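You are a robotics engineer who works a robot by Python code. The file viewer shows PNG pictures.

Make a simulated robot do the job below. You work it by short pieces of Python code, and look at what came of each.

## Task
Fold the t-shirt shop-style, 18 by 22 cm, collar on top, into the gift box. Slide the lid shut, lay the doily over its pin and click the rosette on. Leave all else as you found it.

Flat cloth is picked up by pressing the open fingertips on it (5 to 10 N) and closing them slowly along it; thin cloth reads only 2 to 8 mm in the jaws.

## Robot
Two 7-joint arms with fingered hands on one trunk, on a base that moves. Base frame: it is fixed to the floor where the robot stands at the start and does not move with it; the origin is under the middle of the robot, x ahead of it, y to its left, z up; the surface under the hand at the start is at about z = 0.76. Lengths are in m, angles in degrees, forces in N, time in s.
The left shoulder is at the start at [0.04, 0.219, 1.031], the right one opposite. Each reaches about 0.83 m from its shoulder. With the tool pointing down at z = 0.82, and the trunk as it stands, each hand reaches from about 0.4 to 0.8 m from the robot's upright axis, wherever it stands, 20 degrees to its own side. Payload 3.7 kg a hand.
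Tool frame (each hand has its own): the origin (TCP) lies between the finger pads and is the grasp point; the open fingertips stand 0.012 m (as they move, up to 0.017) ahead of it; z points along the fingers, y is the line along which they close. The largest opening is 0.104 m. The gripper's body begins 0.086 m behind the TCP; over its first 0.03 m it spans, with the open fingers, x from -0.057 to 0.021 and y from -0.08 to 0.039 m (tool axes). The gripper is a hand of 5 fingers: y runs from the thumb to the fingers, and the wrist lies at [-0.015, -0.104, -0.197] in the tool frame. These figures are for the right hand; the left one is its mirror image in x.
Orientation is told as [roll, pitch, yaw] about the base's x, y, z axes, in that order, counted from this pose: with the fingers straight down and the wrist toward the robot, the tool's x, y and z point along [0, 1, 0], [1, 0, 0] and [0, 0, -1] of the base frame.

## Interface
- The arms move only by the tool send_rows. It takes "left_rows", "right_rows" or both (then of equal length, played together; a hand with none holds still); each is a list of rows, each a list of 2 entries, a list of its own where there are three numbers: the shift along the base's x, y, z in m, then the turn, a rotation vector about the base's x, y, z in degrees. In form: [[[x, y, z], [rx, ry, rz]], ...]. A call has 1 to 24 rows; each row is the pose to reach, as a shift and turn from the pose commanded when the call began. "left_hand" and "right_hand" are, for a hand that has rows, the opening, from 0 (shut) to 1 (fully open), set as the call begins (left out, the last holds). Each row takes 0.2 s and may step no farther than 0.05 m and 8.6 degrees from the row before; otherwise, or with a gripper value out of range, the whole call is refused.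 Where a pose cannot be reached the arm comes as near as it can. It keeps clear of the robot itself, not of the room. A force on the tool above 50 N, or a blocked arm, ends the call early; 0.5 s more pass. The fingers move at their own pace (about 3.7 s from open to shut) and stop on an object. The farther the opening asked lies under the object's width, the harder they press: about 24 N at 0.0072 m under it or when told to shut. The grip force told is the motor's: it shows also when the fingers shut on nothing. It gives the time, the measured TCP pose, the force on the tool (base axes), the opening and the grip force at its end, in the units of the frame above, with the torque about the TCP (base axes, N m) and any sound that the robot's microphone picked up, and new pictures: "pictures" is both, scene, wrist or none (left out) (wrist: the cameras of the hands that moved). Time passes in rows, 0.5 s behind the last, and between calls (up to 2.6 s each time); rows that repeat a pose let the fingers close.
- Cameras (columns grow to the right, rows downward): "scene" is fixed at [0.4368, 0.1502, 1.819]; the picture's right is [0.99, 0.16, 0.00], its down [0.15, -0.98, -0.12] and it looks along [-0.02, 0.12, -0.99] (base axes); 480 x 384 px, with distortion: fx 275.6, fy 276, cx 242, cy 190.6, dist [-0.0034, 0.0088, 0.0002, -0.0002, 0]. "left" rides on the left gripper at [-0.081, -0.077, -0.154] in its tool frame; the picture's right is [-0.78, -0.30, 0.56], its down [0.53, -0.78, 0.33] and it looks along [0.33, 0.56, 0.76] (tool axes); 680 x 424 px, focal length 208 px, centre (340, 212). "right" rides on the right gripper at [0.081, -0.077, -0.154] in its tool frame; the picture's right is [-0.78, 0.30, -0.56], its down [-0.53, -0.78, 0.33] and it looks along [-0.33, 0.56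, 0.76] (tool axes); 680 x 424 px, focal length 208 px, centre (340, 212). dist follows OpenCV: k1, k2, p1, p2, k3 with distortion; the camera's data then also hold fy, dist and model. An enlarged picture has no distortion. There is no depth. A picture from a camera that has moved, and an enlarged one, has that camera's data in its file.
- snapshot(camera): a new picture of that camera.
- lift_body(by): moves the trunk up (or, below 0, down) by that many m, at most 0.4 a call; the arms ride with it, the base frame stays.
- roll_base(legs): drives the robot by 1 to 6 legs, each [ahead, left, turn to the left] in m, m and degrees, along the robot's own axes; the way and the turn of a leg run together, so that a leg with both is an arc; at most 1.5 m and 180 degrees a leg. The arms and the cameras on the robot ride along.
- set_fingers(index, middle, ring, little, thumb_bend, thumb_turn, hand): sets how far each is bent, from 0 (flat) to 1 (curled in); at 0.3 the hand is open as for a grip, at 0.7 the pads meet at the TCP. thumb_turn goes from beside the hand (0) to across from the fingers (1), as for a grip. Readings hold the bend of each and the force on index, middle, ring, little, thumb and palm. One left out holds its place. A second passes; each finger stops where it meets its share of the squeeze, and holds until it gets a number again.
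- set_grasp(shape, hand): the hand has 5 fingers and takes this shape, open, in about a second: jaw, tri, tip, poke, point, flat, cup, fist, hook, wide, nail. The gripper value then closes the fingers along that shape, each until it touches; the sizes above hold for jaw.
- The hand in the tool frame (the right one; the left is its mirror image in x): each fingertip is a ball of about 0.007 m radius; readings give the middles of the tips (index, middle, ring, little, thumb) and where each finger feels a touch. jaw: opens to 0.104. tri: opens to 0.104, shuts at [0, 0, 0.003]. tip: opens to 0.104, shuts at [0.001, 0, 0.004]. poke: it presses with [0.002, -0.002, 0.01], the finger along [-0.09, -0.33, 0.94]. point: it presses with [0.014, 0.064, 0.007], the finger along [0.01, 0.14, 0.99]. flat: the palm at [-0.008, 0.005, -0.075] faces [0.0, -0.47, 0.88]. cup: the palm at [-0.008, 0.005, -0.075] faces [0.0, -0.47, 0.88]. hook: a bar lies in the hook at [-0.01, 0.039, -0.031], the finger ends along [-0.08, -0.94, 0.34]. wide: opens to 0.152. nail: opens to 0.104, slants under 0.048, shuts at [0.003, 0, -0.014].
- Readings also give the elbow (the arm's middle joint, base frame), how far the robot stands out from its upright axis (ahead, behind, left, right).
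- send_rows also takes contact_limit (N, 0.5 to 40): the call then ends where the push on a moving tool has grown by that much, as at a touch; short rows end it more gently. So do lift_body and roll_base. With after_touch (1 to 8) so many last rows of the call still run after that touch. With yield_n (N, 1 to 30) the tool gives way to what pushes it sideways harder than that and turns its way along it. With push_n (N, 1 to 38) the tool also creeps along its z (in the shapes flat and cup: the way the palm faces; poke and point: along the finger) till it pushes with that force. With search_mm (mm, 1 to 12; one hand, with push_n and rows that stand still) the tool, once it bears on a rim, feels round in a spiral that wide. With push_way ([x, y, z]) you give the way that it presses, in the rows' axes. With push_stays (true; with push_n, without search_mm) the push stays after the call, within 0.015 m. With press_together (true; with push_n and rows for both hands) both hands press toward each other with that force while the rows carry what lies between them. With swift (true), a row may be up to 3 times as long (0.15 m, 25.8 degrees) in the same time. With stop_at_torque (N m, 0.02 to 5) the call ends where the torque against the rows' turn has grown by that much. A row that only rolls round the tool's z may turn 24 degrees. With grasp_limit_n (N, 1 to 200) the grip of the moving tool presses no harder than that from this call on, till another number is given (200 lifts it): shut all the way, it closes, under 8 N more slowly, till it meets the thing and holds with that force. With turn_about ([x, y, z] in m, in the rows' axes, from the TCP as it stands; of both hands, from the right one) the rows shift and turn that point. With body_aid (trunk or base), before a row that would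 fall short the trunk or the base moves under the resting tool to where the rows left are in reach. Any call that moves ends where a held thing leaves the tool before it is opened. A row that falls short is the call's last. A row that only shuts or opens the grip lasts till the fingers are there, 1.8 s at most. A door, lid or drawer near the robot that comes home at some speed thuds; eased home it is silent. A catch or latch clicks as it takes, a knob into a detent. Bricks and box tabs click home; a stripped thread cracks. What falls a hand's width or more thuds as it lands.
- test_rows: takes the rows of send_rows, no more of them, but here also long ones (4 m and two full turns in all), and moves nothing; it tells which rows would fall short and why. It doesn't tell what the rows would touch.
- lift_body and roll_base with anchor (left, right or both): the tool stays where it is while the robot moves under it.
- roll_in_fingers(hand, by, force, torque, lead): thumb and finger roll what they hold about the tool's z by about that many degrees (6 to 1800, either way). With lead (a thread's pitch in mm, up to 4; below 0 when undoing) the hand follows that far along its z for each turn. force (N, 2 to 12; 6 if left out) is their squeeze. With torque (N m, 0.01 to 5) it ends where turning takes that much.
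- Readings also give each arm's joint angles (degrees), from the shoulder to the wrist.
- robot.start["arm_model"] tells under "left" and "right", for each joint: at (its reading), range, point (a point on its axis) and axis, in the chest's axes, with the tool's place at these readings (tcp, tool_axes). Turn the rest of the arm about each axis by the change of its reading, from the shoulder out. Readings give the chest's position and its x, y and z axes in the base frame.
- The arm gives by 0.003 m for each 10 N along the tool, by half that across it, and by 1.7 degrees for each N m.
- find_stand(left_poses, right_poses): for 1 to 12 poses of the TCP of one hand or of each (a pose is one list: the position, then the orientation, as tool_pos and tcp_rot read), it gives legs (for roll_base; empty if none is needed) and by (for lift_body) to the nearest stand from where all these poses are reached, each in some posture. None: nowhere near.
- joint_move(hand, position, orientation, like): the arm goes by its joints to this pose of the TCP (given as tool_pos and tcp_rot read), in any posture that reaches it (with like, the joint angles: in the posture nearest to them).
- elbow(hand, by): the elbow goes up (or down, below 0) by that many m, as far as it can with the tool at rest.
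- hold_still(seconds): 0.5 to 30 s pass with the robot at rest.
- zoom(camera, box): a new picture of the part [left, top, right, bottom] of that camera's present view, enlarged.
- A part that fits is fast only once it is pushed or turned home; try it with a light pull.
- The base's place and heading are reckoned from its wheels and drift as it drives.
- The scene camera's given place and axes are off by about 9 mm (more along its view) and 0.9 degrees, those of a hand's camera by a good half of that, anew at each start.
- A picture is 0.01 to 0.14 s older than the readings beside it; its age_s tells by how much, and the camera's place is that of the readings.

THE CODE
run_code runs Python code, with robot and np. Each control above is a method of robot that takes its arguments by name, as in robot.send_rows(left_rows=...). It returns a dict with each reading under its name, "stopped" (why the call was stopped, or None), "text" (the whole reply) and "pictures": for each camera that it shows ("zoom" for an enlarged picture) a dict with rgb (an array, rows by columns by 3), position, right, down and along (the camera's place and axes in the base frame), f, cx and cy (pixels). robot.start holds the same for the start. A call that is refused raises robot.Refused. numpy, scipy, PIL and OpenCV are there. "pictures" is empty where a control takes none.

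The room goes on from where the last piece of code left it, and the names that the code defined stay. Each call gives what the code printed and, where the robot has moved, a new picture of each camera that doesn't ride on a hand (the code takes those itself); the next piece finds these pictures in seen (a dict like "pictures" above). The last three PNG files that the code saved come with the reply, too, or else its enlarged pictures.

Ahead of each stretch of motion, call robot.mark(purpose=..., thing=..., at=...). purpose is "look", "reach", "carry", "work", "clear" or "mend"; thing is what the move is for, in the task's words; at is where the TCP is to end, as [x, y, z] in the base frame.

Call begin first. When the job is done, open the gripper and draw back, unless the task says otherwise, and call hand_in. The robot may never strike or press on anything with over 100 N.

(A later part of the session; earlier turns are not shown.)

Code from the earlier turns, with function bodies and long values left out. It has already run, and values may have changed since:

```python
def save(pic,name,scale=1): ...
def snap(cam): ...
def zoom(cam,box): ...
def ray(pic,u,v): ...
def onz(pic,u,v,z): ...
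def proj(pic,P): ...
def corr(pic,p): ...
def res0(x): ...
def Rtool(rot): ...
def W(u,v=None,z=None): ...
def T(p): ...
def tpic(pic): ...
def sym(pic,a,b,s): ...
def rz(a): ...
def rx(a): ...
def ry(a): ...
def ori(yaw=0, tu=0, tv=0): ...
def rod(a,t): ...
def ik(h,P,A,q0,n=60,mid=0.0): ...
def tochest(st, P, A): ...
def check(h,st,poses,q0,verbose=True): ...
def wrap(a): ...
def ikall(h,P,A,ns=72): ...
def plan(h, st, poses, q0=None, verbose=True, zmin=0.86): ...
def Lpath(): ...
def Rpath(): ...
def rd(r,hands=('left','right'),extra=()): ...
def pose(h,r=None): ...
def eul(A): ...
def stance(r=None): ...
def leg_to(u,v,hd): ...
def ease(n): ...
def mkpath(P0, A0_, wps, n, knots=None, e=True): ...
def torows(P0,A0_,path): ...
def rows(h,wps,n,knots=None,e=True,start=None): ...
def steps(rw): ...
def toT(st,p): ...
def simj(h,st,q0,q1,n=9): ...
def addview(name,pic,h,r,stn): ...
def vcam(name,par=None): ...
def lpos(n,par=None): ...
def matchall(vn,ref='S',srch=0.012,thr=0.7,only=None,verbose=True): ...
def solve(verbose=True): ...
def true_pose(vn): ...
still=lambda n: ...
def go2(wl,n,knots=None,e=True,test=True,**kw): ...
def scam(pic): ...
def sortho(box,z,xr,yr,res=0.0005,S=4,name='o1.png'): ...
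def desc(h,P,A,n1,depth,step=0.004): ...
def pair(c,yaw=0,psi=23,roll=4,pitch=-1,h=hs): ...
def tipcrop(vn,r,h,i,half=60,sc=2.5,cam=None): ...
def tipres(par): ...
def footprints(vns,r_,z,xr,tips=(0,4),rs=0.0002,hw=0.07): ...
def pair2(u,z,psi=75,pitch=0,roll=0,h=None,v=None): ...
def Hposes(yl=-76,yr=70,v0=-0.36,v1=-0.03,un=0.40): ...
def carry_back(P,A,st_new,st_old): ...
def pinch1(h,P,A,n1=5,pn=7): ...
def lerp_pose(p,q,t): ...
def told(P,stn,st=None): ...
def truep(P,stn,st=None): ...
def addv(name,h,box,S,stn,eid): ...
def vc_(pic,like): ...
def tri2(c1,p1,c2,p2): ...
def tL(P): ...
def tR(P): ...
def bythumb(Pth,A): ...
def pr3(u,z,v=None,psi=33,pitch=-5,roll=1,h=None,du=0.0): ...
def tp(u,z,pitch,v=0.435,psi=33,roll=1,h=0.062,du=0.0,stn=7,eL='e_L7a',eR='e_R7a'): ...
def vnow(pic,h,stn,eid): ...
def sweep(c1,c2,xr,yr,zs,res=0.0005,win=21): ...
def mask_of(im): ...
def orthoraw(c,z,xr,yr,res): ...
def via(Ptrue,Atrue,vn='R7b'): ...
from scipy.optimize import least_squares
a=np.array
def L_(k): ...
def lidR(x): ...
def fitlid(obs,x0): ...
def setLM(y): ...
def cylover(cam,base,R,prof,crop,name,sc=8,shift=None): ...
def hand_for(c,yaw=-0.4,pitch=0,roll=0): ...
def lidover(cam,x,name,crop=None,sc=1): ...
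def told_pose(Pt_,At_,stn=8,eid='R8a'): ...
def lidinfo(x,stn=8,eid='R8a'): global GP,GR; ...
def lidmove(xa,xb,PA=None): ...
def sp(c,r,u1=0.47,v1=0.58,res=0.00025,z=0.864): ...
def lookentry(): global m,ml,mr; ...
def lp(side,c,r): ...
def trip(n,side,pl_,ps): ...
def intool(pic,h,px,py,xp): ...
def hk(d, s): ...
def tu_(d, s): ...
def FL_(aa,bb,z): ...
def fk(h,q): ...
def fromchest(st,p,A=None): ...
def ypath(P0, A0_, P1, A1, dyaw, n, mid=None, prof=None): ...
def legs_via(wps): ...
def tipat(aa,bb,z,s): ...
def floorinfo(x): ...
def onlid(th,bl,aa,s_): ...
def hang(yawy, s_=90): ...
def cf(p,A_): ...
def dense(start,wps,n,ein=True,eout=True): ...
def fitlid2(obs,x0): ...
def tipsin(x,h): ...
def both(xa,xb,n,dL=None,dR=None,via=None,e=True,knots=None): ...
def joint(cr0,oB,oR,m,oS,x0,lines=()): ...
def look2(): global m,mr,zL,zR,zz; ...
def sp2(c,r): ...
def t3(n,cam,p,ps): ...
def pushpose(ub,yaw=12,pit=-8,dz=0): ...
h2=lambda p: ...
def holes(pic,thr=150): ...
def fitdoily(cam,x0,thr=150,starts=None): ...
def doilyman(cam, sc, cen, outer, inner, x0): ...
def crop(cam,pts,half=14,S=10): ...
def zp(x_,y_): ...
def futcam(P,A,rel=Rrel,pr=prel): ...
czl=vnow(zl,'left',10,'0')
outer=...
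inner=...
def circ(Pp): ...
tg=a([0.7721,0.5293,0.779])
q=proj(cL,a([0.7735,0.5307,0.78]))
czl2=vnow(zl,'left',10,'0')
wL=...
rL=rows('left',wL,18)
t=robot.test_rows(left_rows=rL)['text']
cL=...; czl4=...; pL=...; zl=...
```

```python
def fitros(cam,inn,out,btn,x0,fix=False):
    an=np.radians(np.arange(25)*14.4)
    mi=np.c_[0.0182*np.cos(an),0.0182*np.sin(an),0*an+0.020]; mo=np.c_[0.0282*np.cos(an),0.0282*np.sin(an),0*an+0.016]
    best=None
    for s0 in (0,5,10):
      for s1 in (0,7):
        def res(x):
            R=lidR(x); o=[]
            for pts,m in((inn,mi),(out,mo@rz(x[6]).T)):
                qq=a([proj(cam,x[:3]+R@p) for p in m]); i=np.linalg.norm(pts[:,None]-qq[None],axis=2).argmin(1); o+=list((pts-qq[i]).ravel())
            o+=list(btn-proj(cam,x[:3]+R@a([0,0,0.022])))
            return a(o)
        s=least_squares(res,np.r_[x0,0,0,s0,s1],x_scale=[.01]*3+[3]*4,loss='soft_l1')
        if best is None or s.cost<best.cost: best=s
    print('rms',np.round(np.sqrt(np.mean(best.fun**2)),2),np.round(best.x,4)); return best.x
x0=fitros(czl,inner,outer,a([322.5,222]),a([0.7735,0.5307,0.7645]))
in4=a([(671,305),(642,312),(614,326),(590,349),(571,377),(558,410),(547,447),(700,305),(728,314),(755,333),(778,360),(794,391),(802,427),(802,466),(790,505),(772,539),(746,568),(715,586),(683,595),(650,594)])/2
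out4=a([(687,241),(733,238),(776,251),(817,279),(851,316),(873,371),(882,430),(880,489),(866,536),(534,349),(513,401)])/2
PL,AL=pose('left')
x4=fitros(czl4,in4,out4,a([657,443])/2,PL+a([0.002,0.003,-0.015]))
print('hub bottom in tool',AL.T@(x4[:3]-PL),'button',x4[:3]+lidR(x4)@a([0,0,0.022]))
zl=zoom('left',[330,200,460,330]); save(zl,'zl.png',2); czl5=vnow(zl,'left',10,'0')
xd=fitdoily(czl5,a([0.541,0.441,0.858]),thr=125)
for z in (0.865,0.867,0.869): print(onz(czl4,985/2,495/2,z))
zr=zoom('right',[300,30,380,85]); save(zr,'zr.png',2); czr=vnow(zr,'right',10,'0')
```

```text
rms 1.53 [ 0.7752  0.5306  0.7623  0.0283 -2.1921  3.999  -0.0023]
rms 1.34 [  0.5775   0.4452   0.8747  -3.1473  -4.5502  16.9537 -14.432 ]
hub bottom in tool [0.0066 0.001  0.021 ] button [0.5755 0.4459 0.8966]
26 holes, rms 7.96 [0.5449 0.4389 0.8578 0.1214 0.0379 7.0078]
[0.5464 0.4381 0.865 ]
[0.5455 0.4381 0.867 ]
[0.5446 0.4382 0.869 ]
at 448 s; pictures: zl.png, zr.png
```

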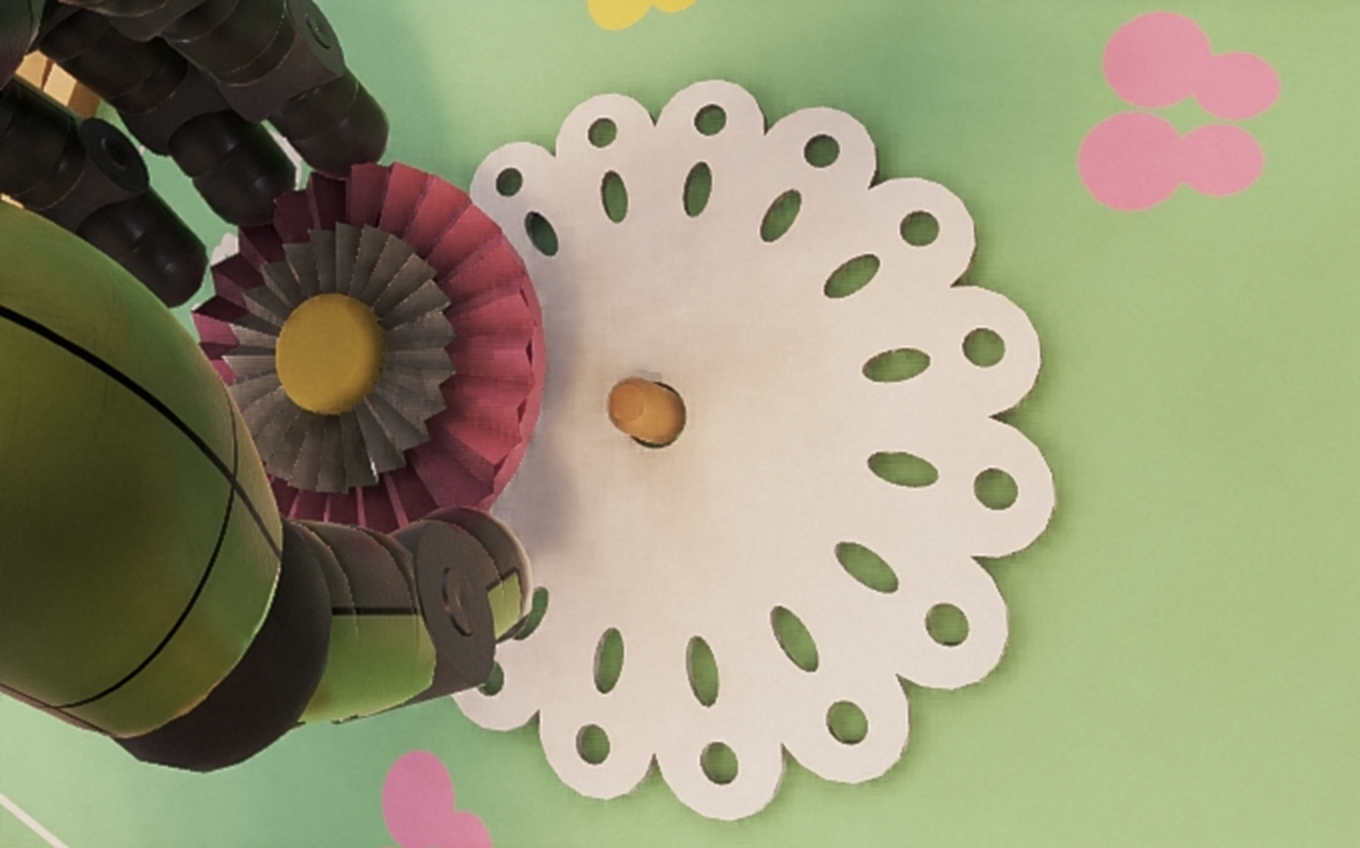

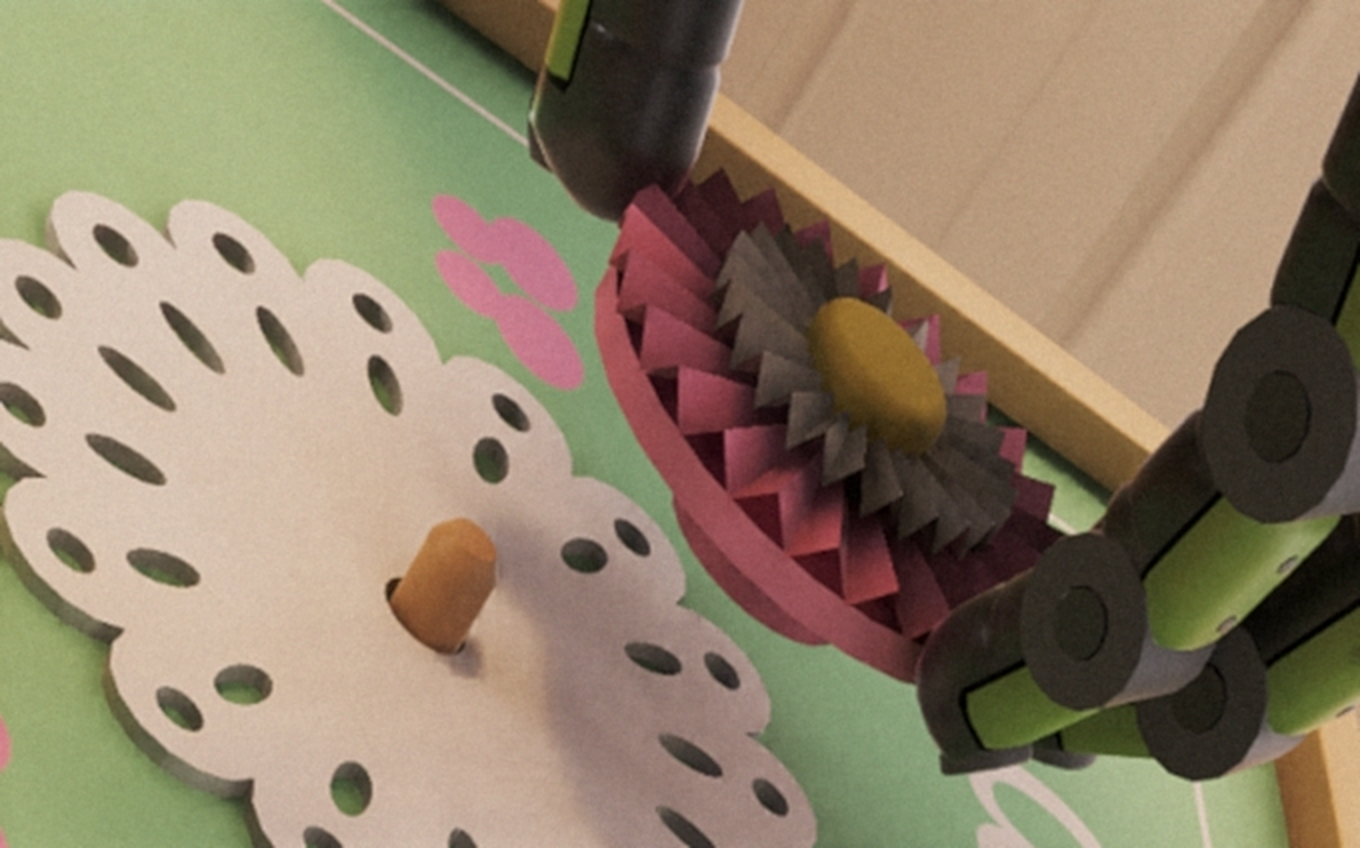

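```python
pinL=onz(czl4,985/2,495/2,0.8677); print(pinL)
print('raw tri pin',tri2(czl4,(985/2,495/2),czr,(470/2,541/2)))
o,d=ray(czr,470/2,541/2); d=d/np.linalg.norm(d); sh=pinL-(o+d*((pinL-o)@d)); print('shift',sh)
czr2=dict(czr); czr2['position']=czr['position']+sh
btn=tri2(czl4,(657/2,443/2),czr2,(886/2,369/2)); print('button',btn, AL.T@(btn[0]-PL))
# tilt: plate lower rim in R picture
rim=a([(596,300),(597,345),(608,390),(640,450),(675,495),(720,548),(780,600),(850,646),(912,681)])/2
rimL=a([(893,420),(897,460),(893,505),(880,555),(860,590),(885,375)])/2
def cres(x):
    R=lidR(np.r_[x[:5],0]); n=R@a([0,0,1.]); o_=[]
    for cam,pts in((czr2,rim),(czl4,rimL)):
        for p in pts:
            o,d=ray(cam,*p); X=o+d*((x[:3]-o)@n)/(d@n); o_.append(1000*(np.linalg.norm(X-x[:3])-x[5]))
    o_+=list(1000*(x[:3]+n*x[6]-btn[0]))
    o_.append(300*(x[6]-0.0135)); o_.append(500*(x[5]-0.028))
    return a(o_)
s=least_squares(cres,np.r_[btn[0]-[0,0,0.0135],0,0,0.028,0.0135],x_scale=[.01]*3+[3,3,.01,.01]); print(np.round(s.x,4),np.round(s.fun,2))
```

```text
[0.5452 0.4382 0.8677]
raw tri pin (array([0.5444, 0.4383, 0.8673]), np.float64(0.0018181132894455896))
shift [ 0.0017 -0.0002  0.0007]
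button (array([0.5744, 0.4458, 0.9002]), np.float64(0.0015412455060124144)) [ 0.0047 -0.0015 -0.0045]
[ 0.5748  0.4455  0.8888 -2.04   -1.6861  0.0277  0.0116] [-0.83 -0.78 -0.1   0.21 -0.08  0.34 -0.05 -0.54  0.35 -0.25  0.1   0.34  0.72  0.56 -0.05  0.08  0.17  0.17 -0.58 -0.14]
at 448 s; pictures: none, as the robot has not moved
```

```python
PL,AL=pose('left')
tg2=PL+a([-0.0296,-0.0073,0]); tg2[2]=0.887
robot.mark(purpose='carry',thing='rosette',at=W(tg2[0],tg2[1],0.875).tolist())
wL=[(a([tg2[0]+0.006,tg2[1]+0.0015,0.892]),AL),(tg2,AL)]
r=rd(robot.send_rows(left_rows=rows('left',wL,5)),('left',),extra=('touch',))
zl=zoom('left',[q[0]-80,q[1]-60,q[0]+80,q[1]+60]); save(zl,'zl.png',2); czl6=vnow(zl,'left',10,'0')
zr=zoom('right',[290,35,370,90]); save(zr,'zr.png',2); czr6=vnow(zr,'right',10,'0'); czr6['position']=czr6['position']+sh
for z in (0.858,0.8677,0.8915): print(z,2*proj(czr6,a([0.5452,0.4382,z])),2*proj(czl6,a([0.5452,0.4382,z])))
```

```text
t 449.8 stopped None
  left uvz [0.5415 0.4339 0.8875] rot [-0.1, -0.1, -28.1] F [-0.3 -0.1  0.1] M [ 0.02 -0.03  0.02] w 0.0478 g 3.9 ff [2.4, 2.3, 0.2, 0.1, 4.9, 0.0]
     q [58.7, 38.3, -48.3, 127.2, 65.5, -86.7, 23.3] el [0.382 0.756 0.939]
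     touch [[-0.0032, 0.0259, 0.004], [0.0098, 0.0275, 0.004], None, None, [0.0, -0.0258, 0.0034]]
  > left joints allow a turn about the tool's z of: [200.0, -170.0]
0.858 [577.4026 543.7514] [781.7634 480.6145]
0.8677 [624.3535 463.8234] [746.7482 469.1692]
0.8915 [748.837  251.9058] [648.8472 437.1686]
at 450 s; pictures: scene, zl.png, zr.png
```

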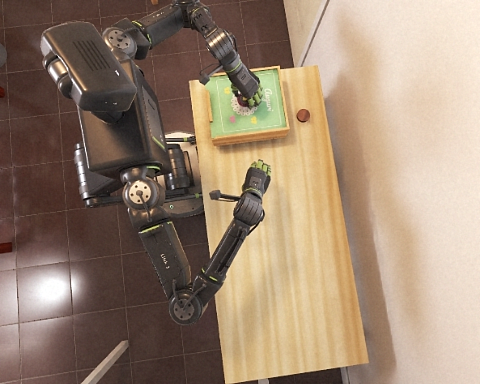

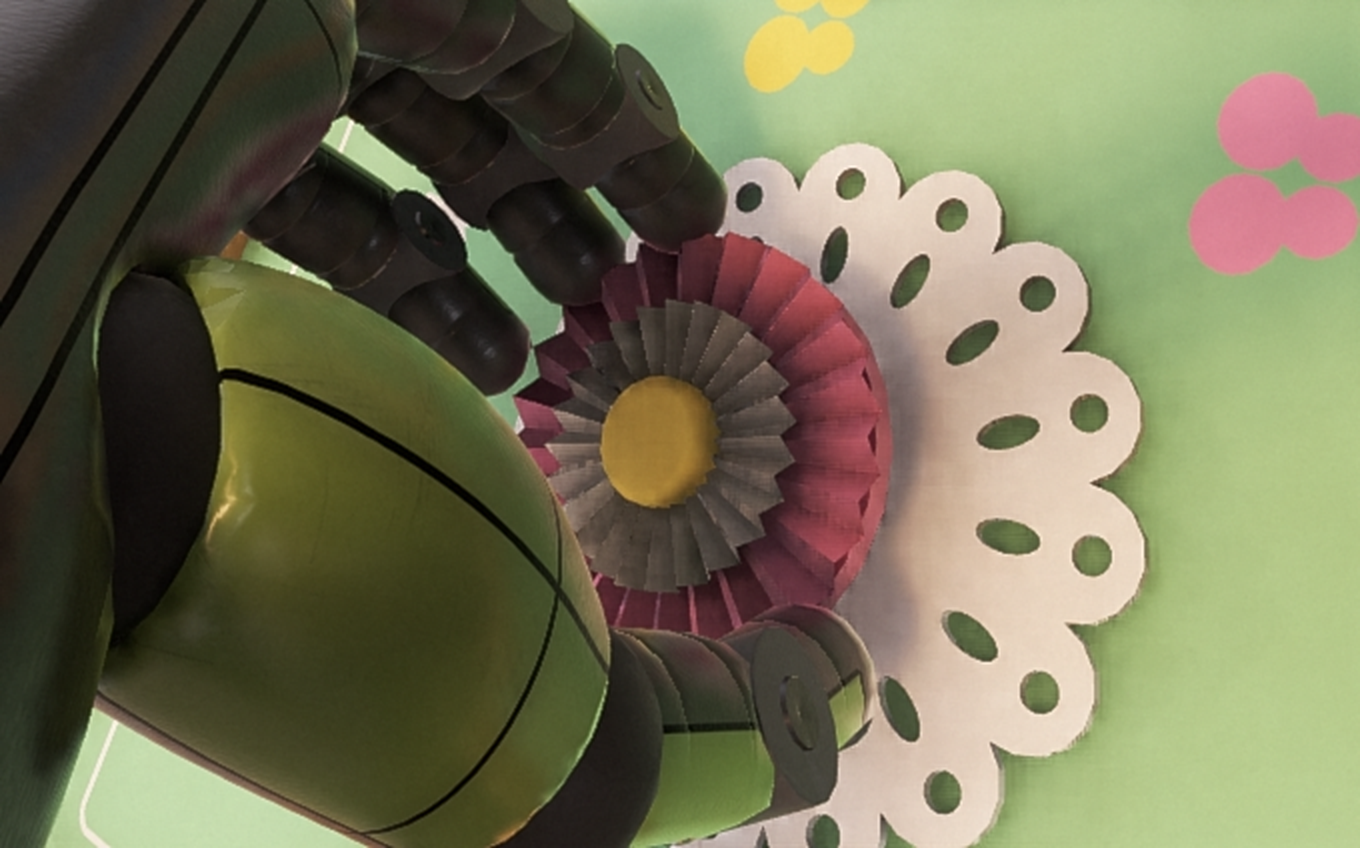

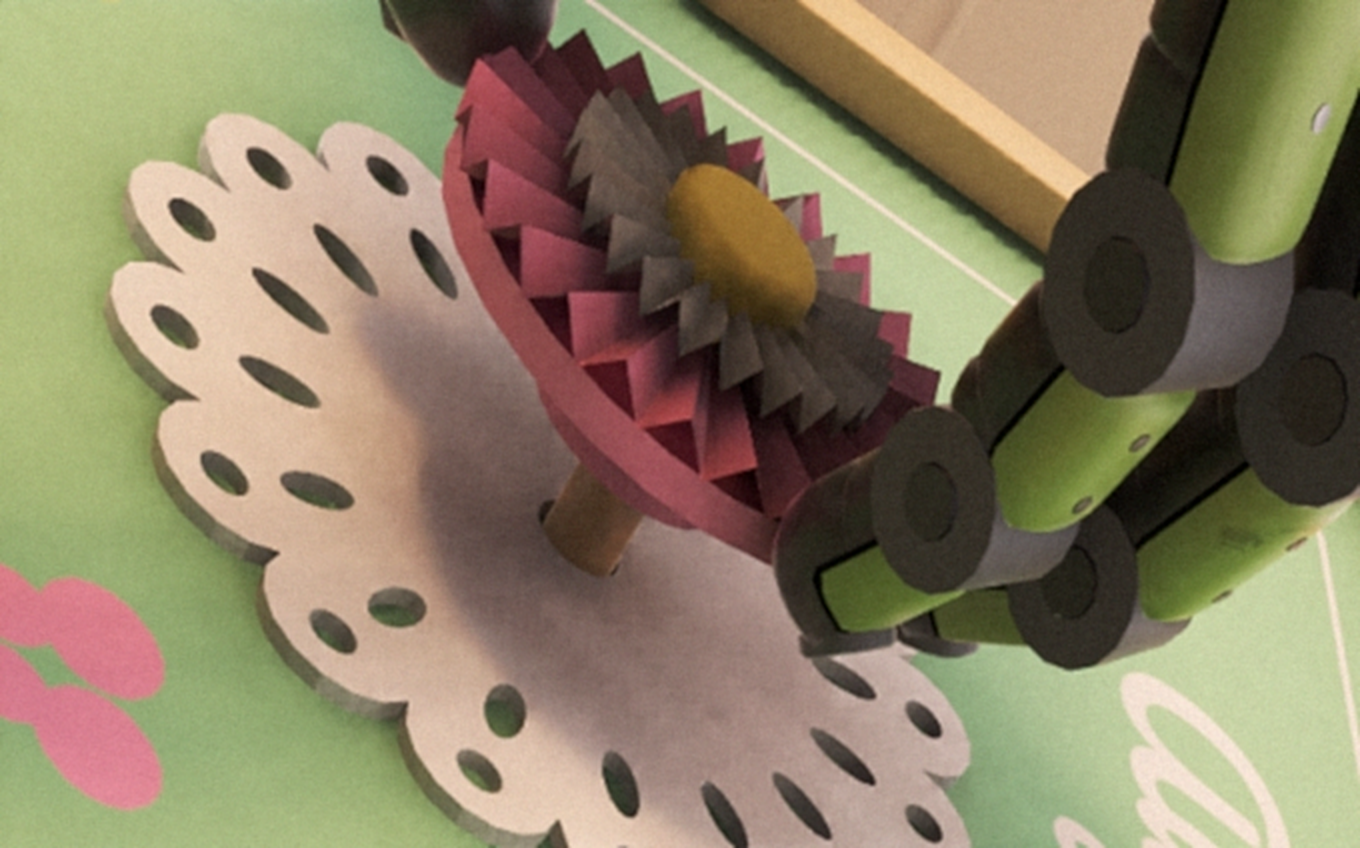

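```python
b6=tri2(czl6,(653/2,440/2),czr6,(744/2,241/2)); print(b6)
PL,AL=pose('left')
dd=a([0.5452,0.4382])-b6[0][:2]; dd=np.clip(dd,-0.001,0.001); print(dd)
robot.mark(purpose='work',thing='rosette',at=W(PL[0]+dd[0],PL[1]+dd[1],0.874).tolist())
rr=[[W(dd[0],dd[1],-z).tolist(),[0,0,0]] for z in (0.0015,0.003,0.0045,0.006,0.0075,0.009,0.0105,0.012,0.0135,0.015)]
r=rd(robot.send_rows(left_rows=rr,contact_limit=2.5),('left',),extra=('touch',))
zl=zoom('left',[q[0]-80,q[1]-60,q[0]+80,q[1]+60]); save(zl,'zl.png',2); czl7=vnow(zl,'left',10,'0')
zr=zoom('right',[290,35,370,90]); save(zr,'zr.png',2); czr7=vnow(zr,'right',10,'0'); czr7['position']=czr7['position']+sh
for z in (0.878,0.880,0.882,0.885): print(z,2*proj(czr7,a([0.5452,0.4382,z])),2*proj(czl7,a([0.5452,0.4382,z])))
```

```text
(array([0.5442, 0.4383, 0.892 ]), np.float64(0.0001872432627133267))
[ 0.001  -0.0001]
t 452.3 stopped stopped in row 10 (left hand): the force on the tool changed by as much as was asked; the commanded pose now lies on the row's line, as far along as the tool got
  left uvz [0.5425 0.4338 0.8768] rot [-0.1, -0.1, -28.2] F [-0.2 -0.6  1.8] M [ 0.05 -0.04  0.04] w 0.0467 g 3.3 ff [2.0, 2.0, 0.1, 0.0, 3.5, 0.0]
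     q [57.2, 38.6, -49.0, 127.1, 64.1, -85.4, 22.7] el [0.378 0.757 0.934]
     touch [[-0.0046, 0.0254, 0.0044], [0.0099, 0.0266, 0.0044], None, None, [0.0013, -0.026, 0.0027]]
  > left joints allow a turn about the tool's z of: [200.0, -130.0]
  > stopped in row 10 (left hand): the force on the tool changed by as much as was asked; the commanded pose now lies on the row's line, as far along as the tool got
0.878 [677.4201 375.2303] [665.0478 444.1645]
0.88 [687.8419 357.4946] [656.1464 441.2679]
0.882 [698.3617 339.5922] [647.0957 438.3226]
0.885 [714.3282 312.4206] [633.2313 433.8108]
at 452 s; pictures: scene, zl.png, zr.png
```

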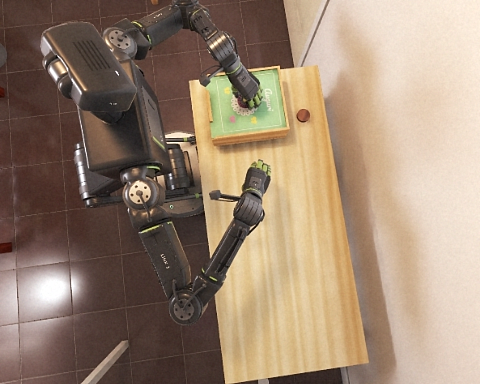

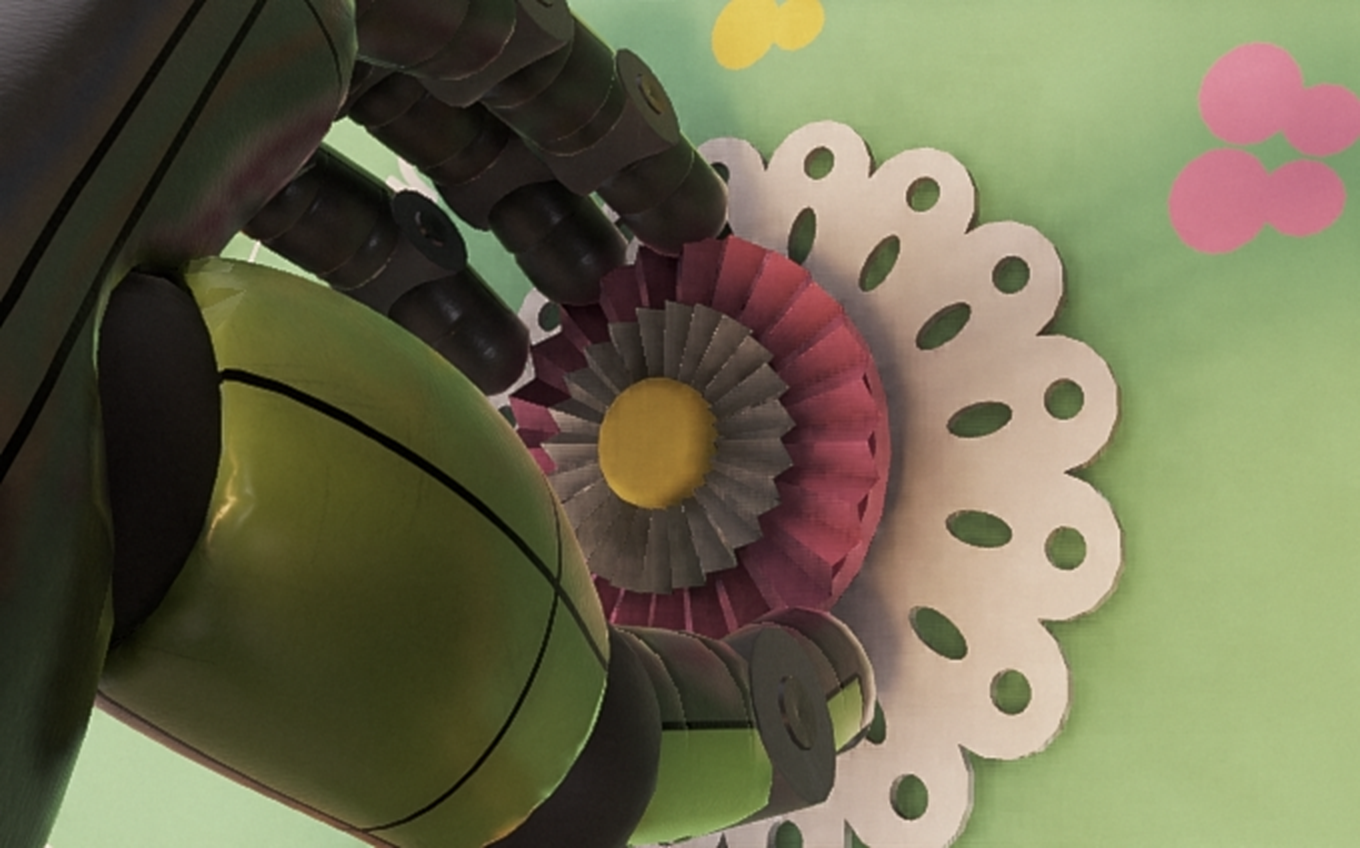

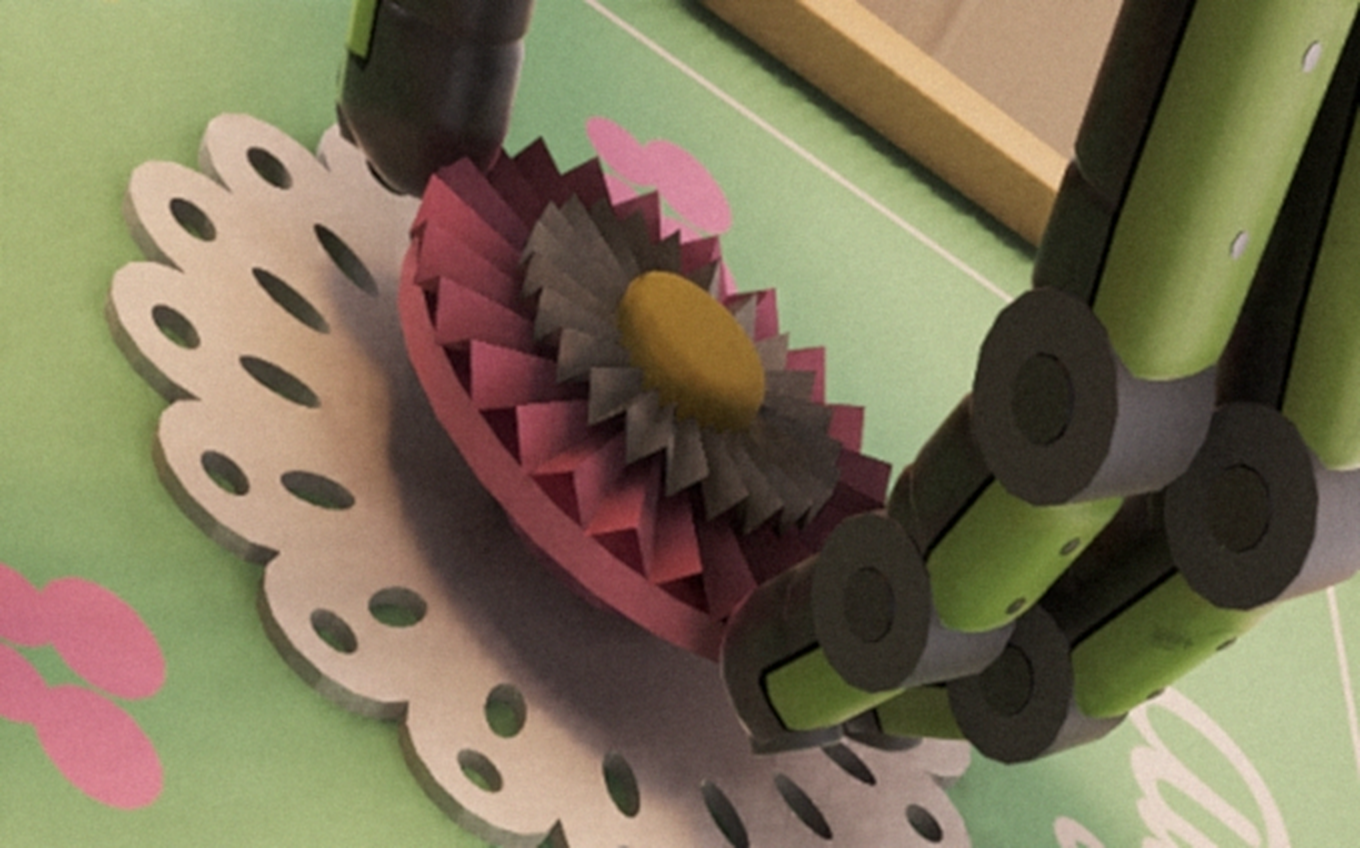

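```python
PL,AL=pose('left')
robot.mark(purpose='work',thing='rosette',at=W(PL[0],PL[1],0.874).tolist())
r=rd(robot.send_rows(left_rows=[[[0,0,0],[0,0,0]]]*8,left_hand=0.40,grasp_limit_n=20,push_n=12),('left',),extra=('touch','fingertips'))
zl=zoom('left',[q[0]-80,q[1]-60,q[0]+80,q[1]+60]); save(zl,'zl.png',2); czl7=vnow(zl,'left',10,'0')
zr=zoom('right',[290,35,370,90]); save(zr,'zr.png',2)
```

```text
t 454.6 stopped None
  left uvz [0.5429 0.4335 0.8733] rot [0.2, -0.3, -28.0] F [-2.6  1.8 11.9] M [ 0.08 -0.02  0.06] w 0.046 g 14.1 ff [6.7, 5.1, 0.9, 0.0, 14.8, 0.1]
     q [56.7, 38.7, -49.3, 127.1, 63.2, -84.8, 22.5] el [0.376 0.756 0.932]
     touch [[-0.0039, 0.026, 0.0041], [0.01, 0.0273, 0.0031], [0.0237, 0.0214, 0.0011], None, [-0.0003, -0.0271, 0.0038]]
     fingertips [[-0.0064, 0.0291, 0.0039], [0.0107, 0.032, 0.0037], [0.0278, 0.0248, 0.0001], [0.0419, 0.0265, -0.0122], [0.0, -0.0319, 0.0032]]
  > left joints allow a turn about the tool's z of: [200.0, -130.0]
  > heard: snap
at 455 s; pictures: scene, zl.png, zr.png
```

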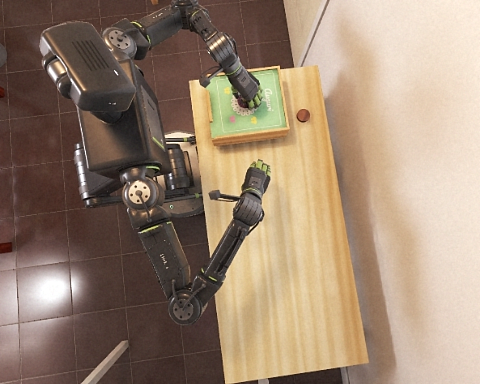

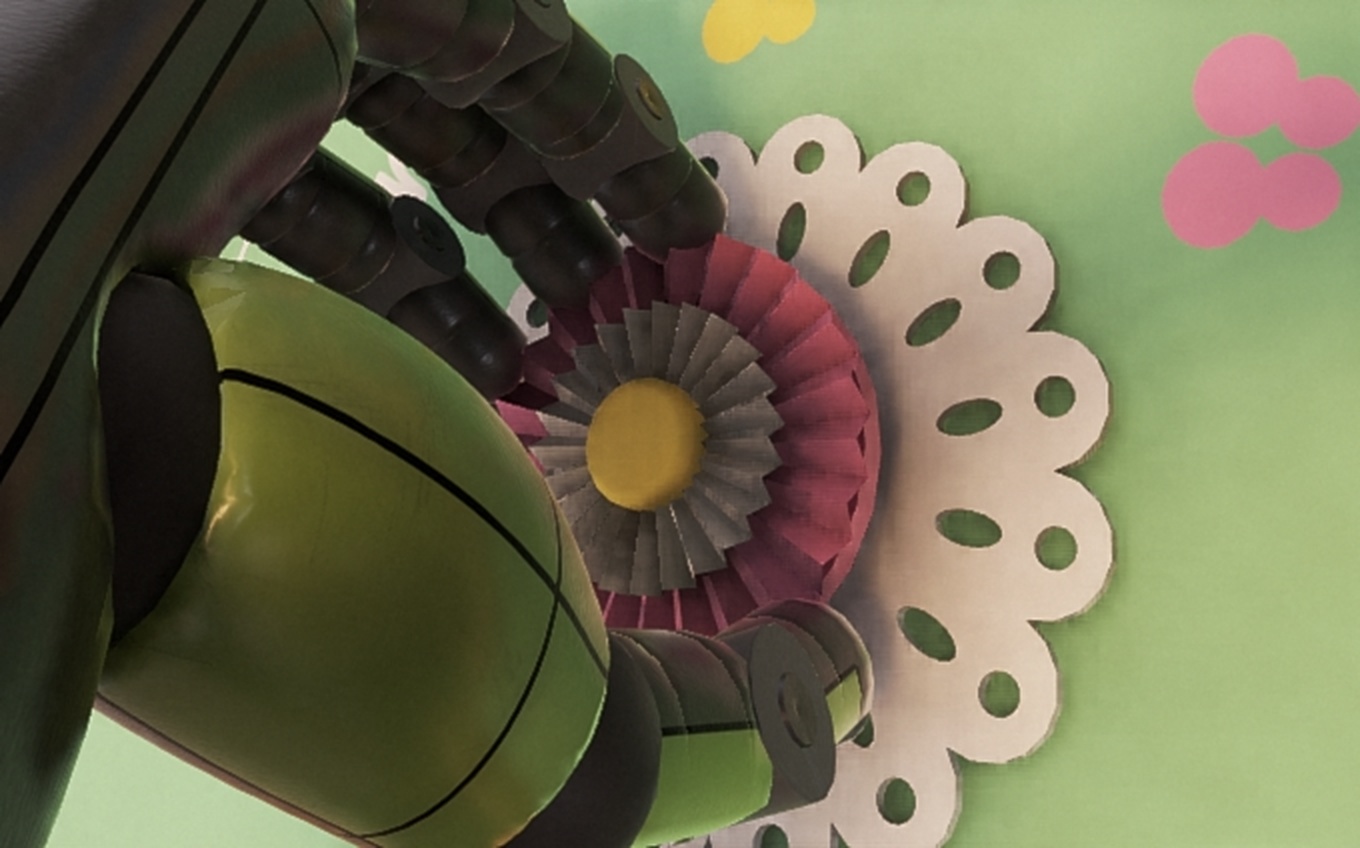

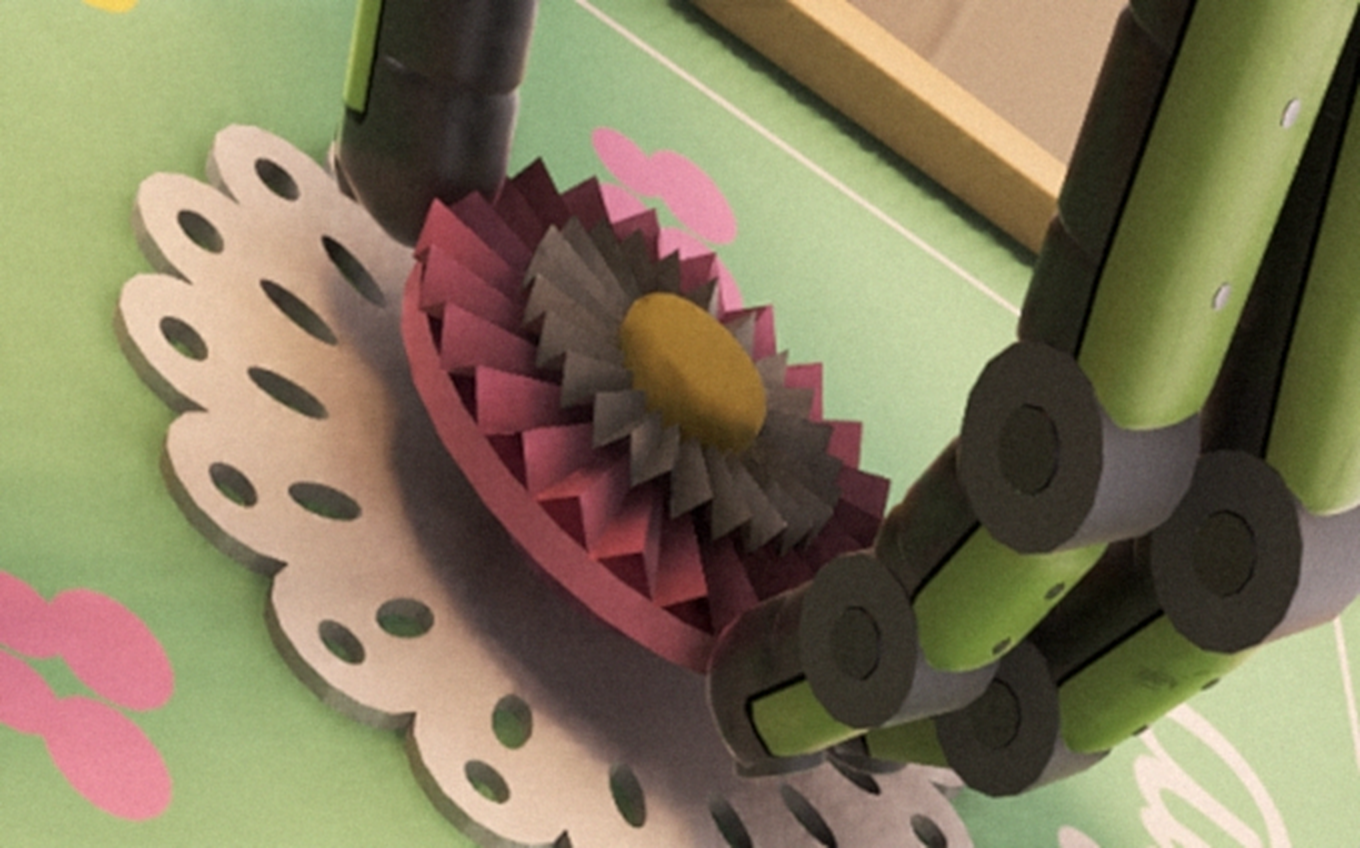

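```python
s_=robot.snapshot(camera='left'); print(s_['text'])
print(robot.test_rows(left_rows=[[[0,0,0],[0,0,0]]])['text'])
```

```text
taken
every row is in reach
left fingertips at the last pose, as now bent (base frame): [[0.416, 0.554, 0.863], [0.427, 0.568, 0.863], [0.429, 0.586, 0.867], [0.437, 0.598, 0.879], [0.365, 0.588, 0.864]]
at 455 s; pictures: scene
```

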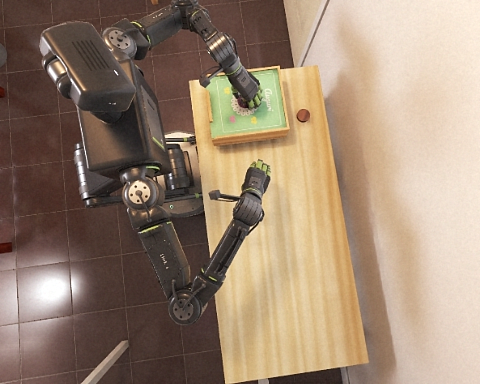

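```python
PL,AL=pose('left')
robot.mark(purpose='work',thing='rosette',at=W(PL[0],PL[1],0.876).tolist())
rr=[[[0,0,z],[0,0,0]] for z in (0.002,0.0045,0.0065,0.008,0.009,0.0093,0.0093)]
r=rd(robot.send_rows(left_rows=rr),('left',),extra=('touch','mean force'))
zr=zoom('right',[290,35,370,90]); save(zr,'zr.png',2)
```

```text
t 456.3 stopped None
  left uvz [0.5426 0.4339 0.8761] rot [-0.2, 0.0, -28.1] F [-2.8  0.  -3.1] M [ 0.01 -0.04  0.07] w 0.0455 g 13.5 ff [6.6, 4.8, 0.6, 0.0, 13.4, 0.1]
     q [57.1, 38.6, -49.1, 127.0, 64.0, -85.3, 22.7] el [0.378 0.757 0.933]
     touch [[-0.0054, 0.0259, 0.0043], [0.0101, 0.0268, 0.0043], [0.0246, 0.0211, 0.0029], None, [0.0004, -0.0259, 0.0029]]
     mean force None
  > left joints allow a turn about the tool's z of: [200.0, -130.0]
at 456 s; pictures: scene, zr.png
```

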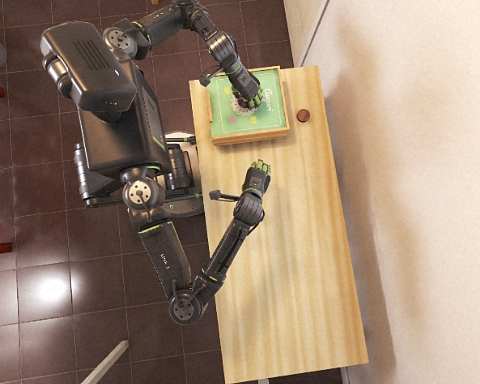

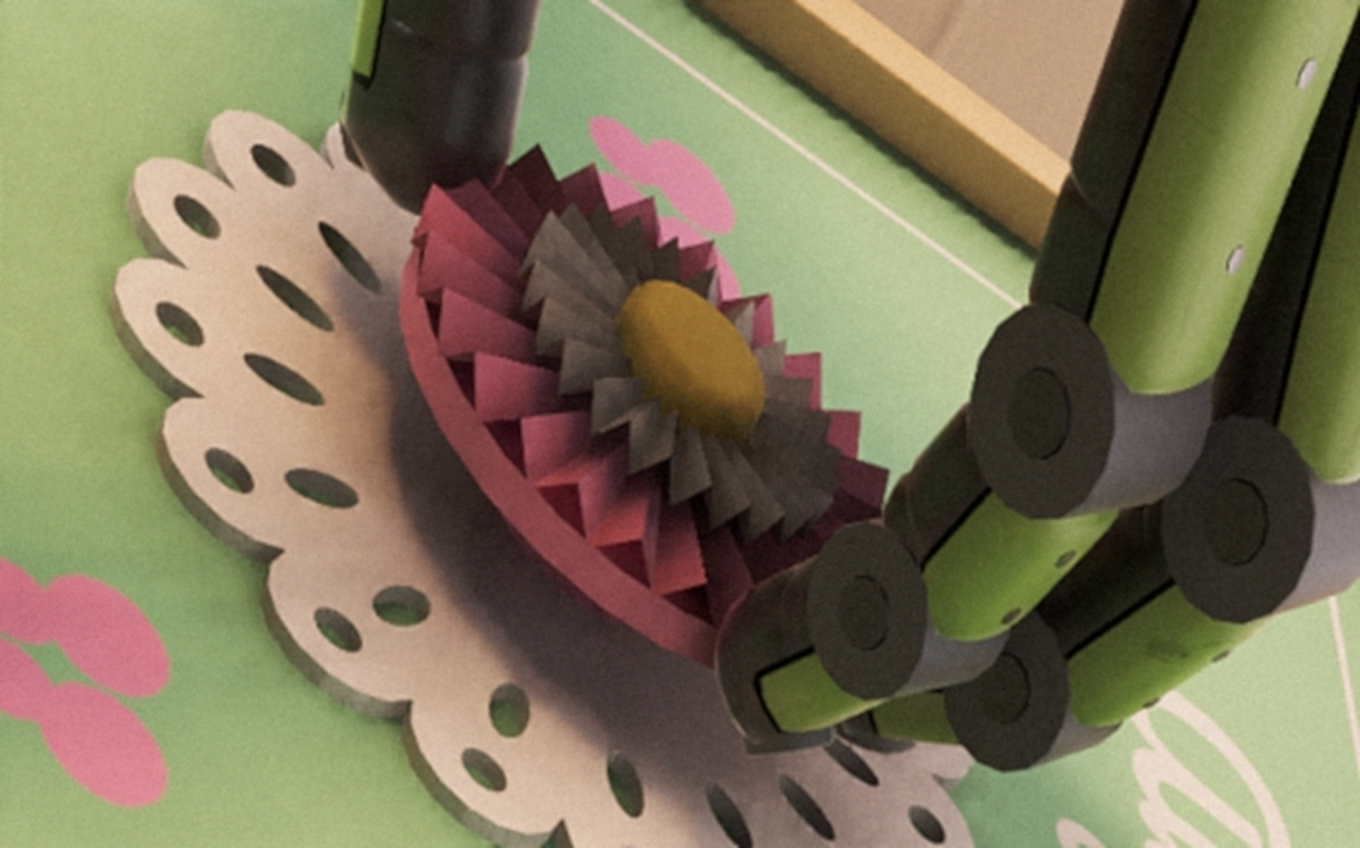

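```python
PL,AL=pose('left')
end=a([0.53,0.62,0.97])
robot.mark(purpose='clear',thing='rosette',at=W(end).tolist())
P0=PL+a([0,0,0.0003])
path=[(P0+a([0,0,-0.0012]),AL)]*4+mkpath(P0+a([0,0,-0.0012]),AL,[(P0+a([0,0.001,0.035]),AL),(a([0.538,0.50,0.95]),ori(-41)),(end,ori(-32))],12)
rL=torows(P0,AL,path)
t=robot.test_rows(left_rows=rL)['text']; print(t)
if t.startswith('every'):
    r=rd(robot.send_rows(left_rows=rL,left_hand=0.8))
    pL=snap('left'); save(pL,'L.png',2); cL=vnow(pL,'left',10,'0')
    zr=zoom('right',[290,35,370,90]); save(zr,'zr.png',2); czr8=vnow(zr,'right',10,'0')
    zs=zoom('scene',[180,40,340,168]); save(zs,'zs.png',2)
```

```text
every row is in reach
left fingertips at the last pose, as now bent (base frame): [[0.355, 0.734, 0.966], [0.361, 0.75, 0.966], [0.359, 0.768, 0.97], [0.364, 0.781, 0.982], [0.297, 0.755, 0.967]]
t 460.5 stopped None
  left uvz [0.5304 0.6196 0.9702] rot [0.2, 0.1, -15.2] F [-0.4 -0.2  0.2] M [ 0.04 -0.02  0.04] w 0.0849 g 0.1 ff [0.0, 0.0, 0.0, 0.0, 0.0, 0.0]
     q [56.7, 66.4, -26.4, 123.0, 88.4, -87.9, 11.5] el [0.268 0.848 1.003]
  right uvz [0.5203 0.1304 0.9001] rot [-0.2, -0.3, 82.1] F [ 0.1 -0.4 -0.1] M [ 0.05 -0.01  0.01] w 0.1175 g 0.0 ff [0.1, 0.1, 0.0, 0.1, 0.0, 0.0]
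     q [85.8, 83.2, -77.6, 130.8, 103.2, -60.0, -13.8] el [ 0.298 -0.192  1.062]
  > left joints allow a turn about the tool's z of: [180.0, -170.0]
at 461 s; pictures: scene, L.png, zr.png, zs.png
```

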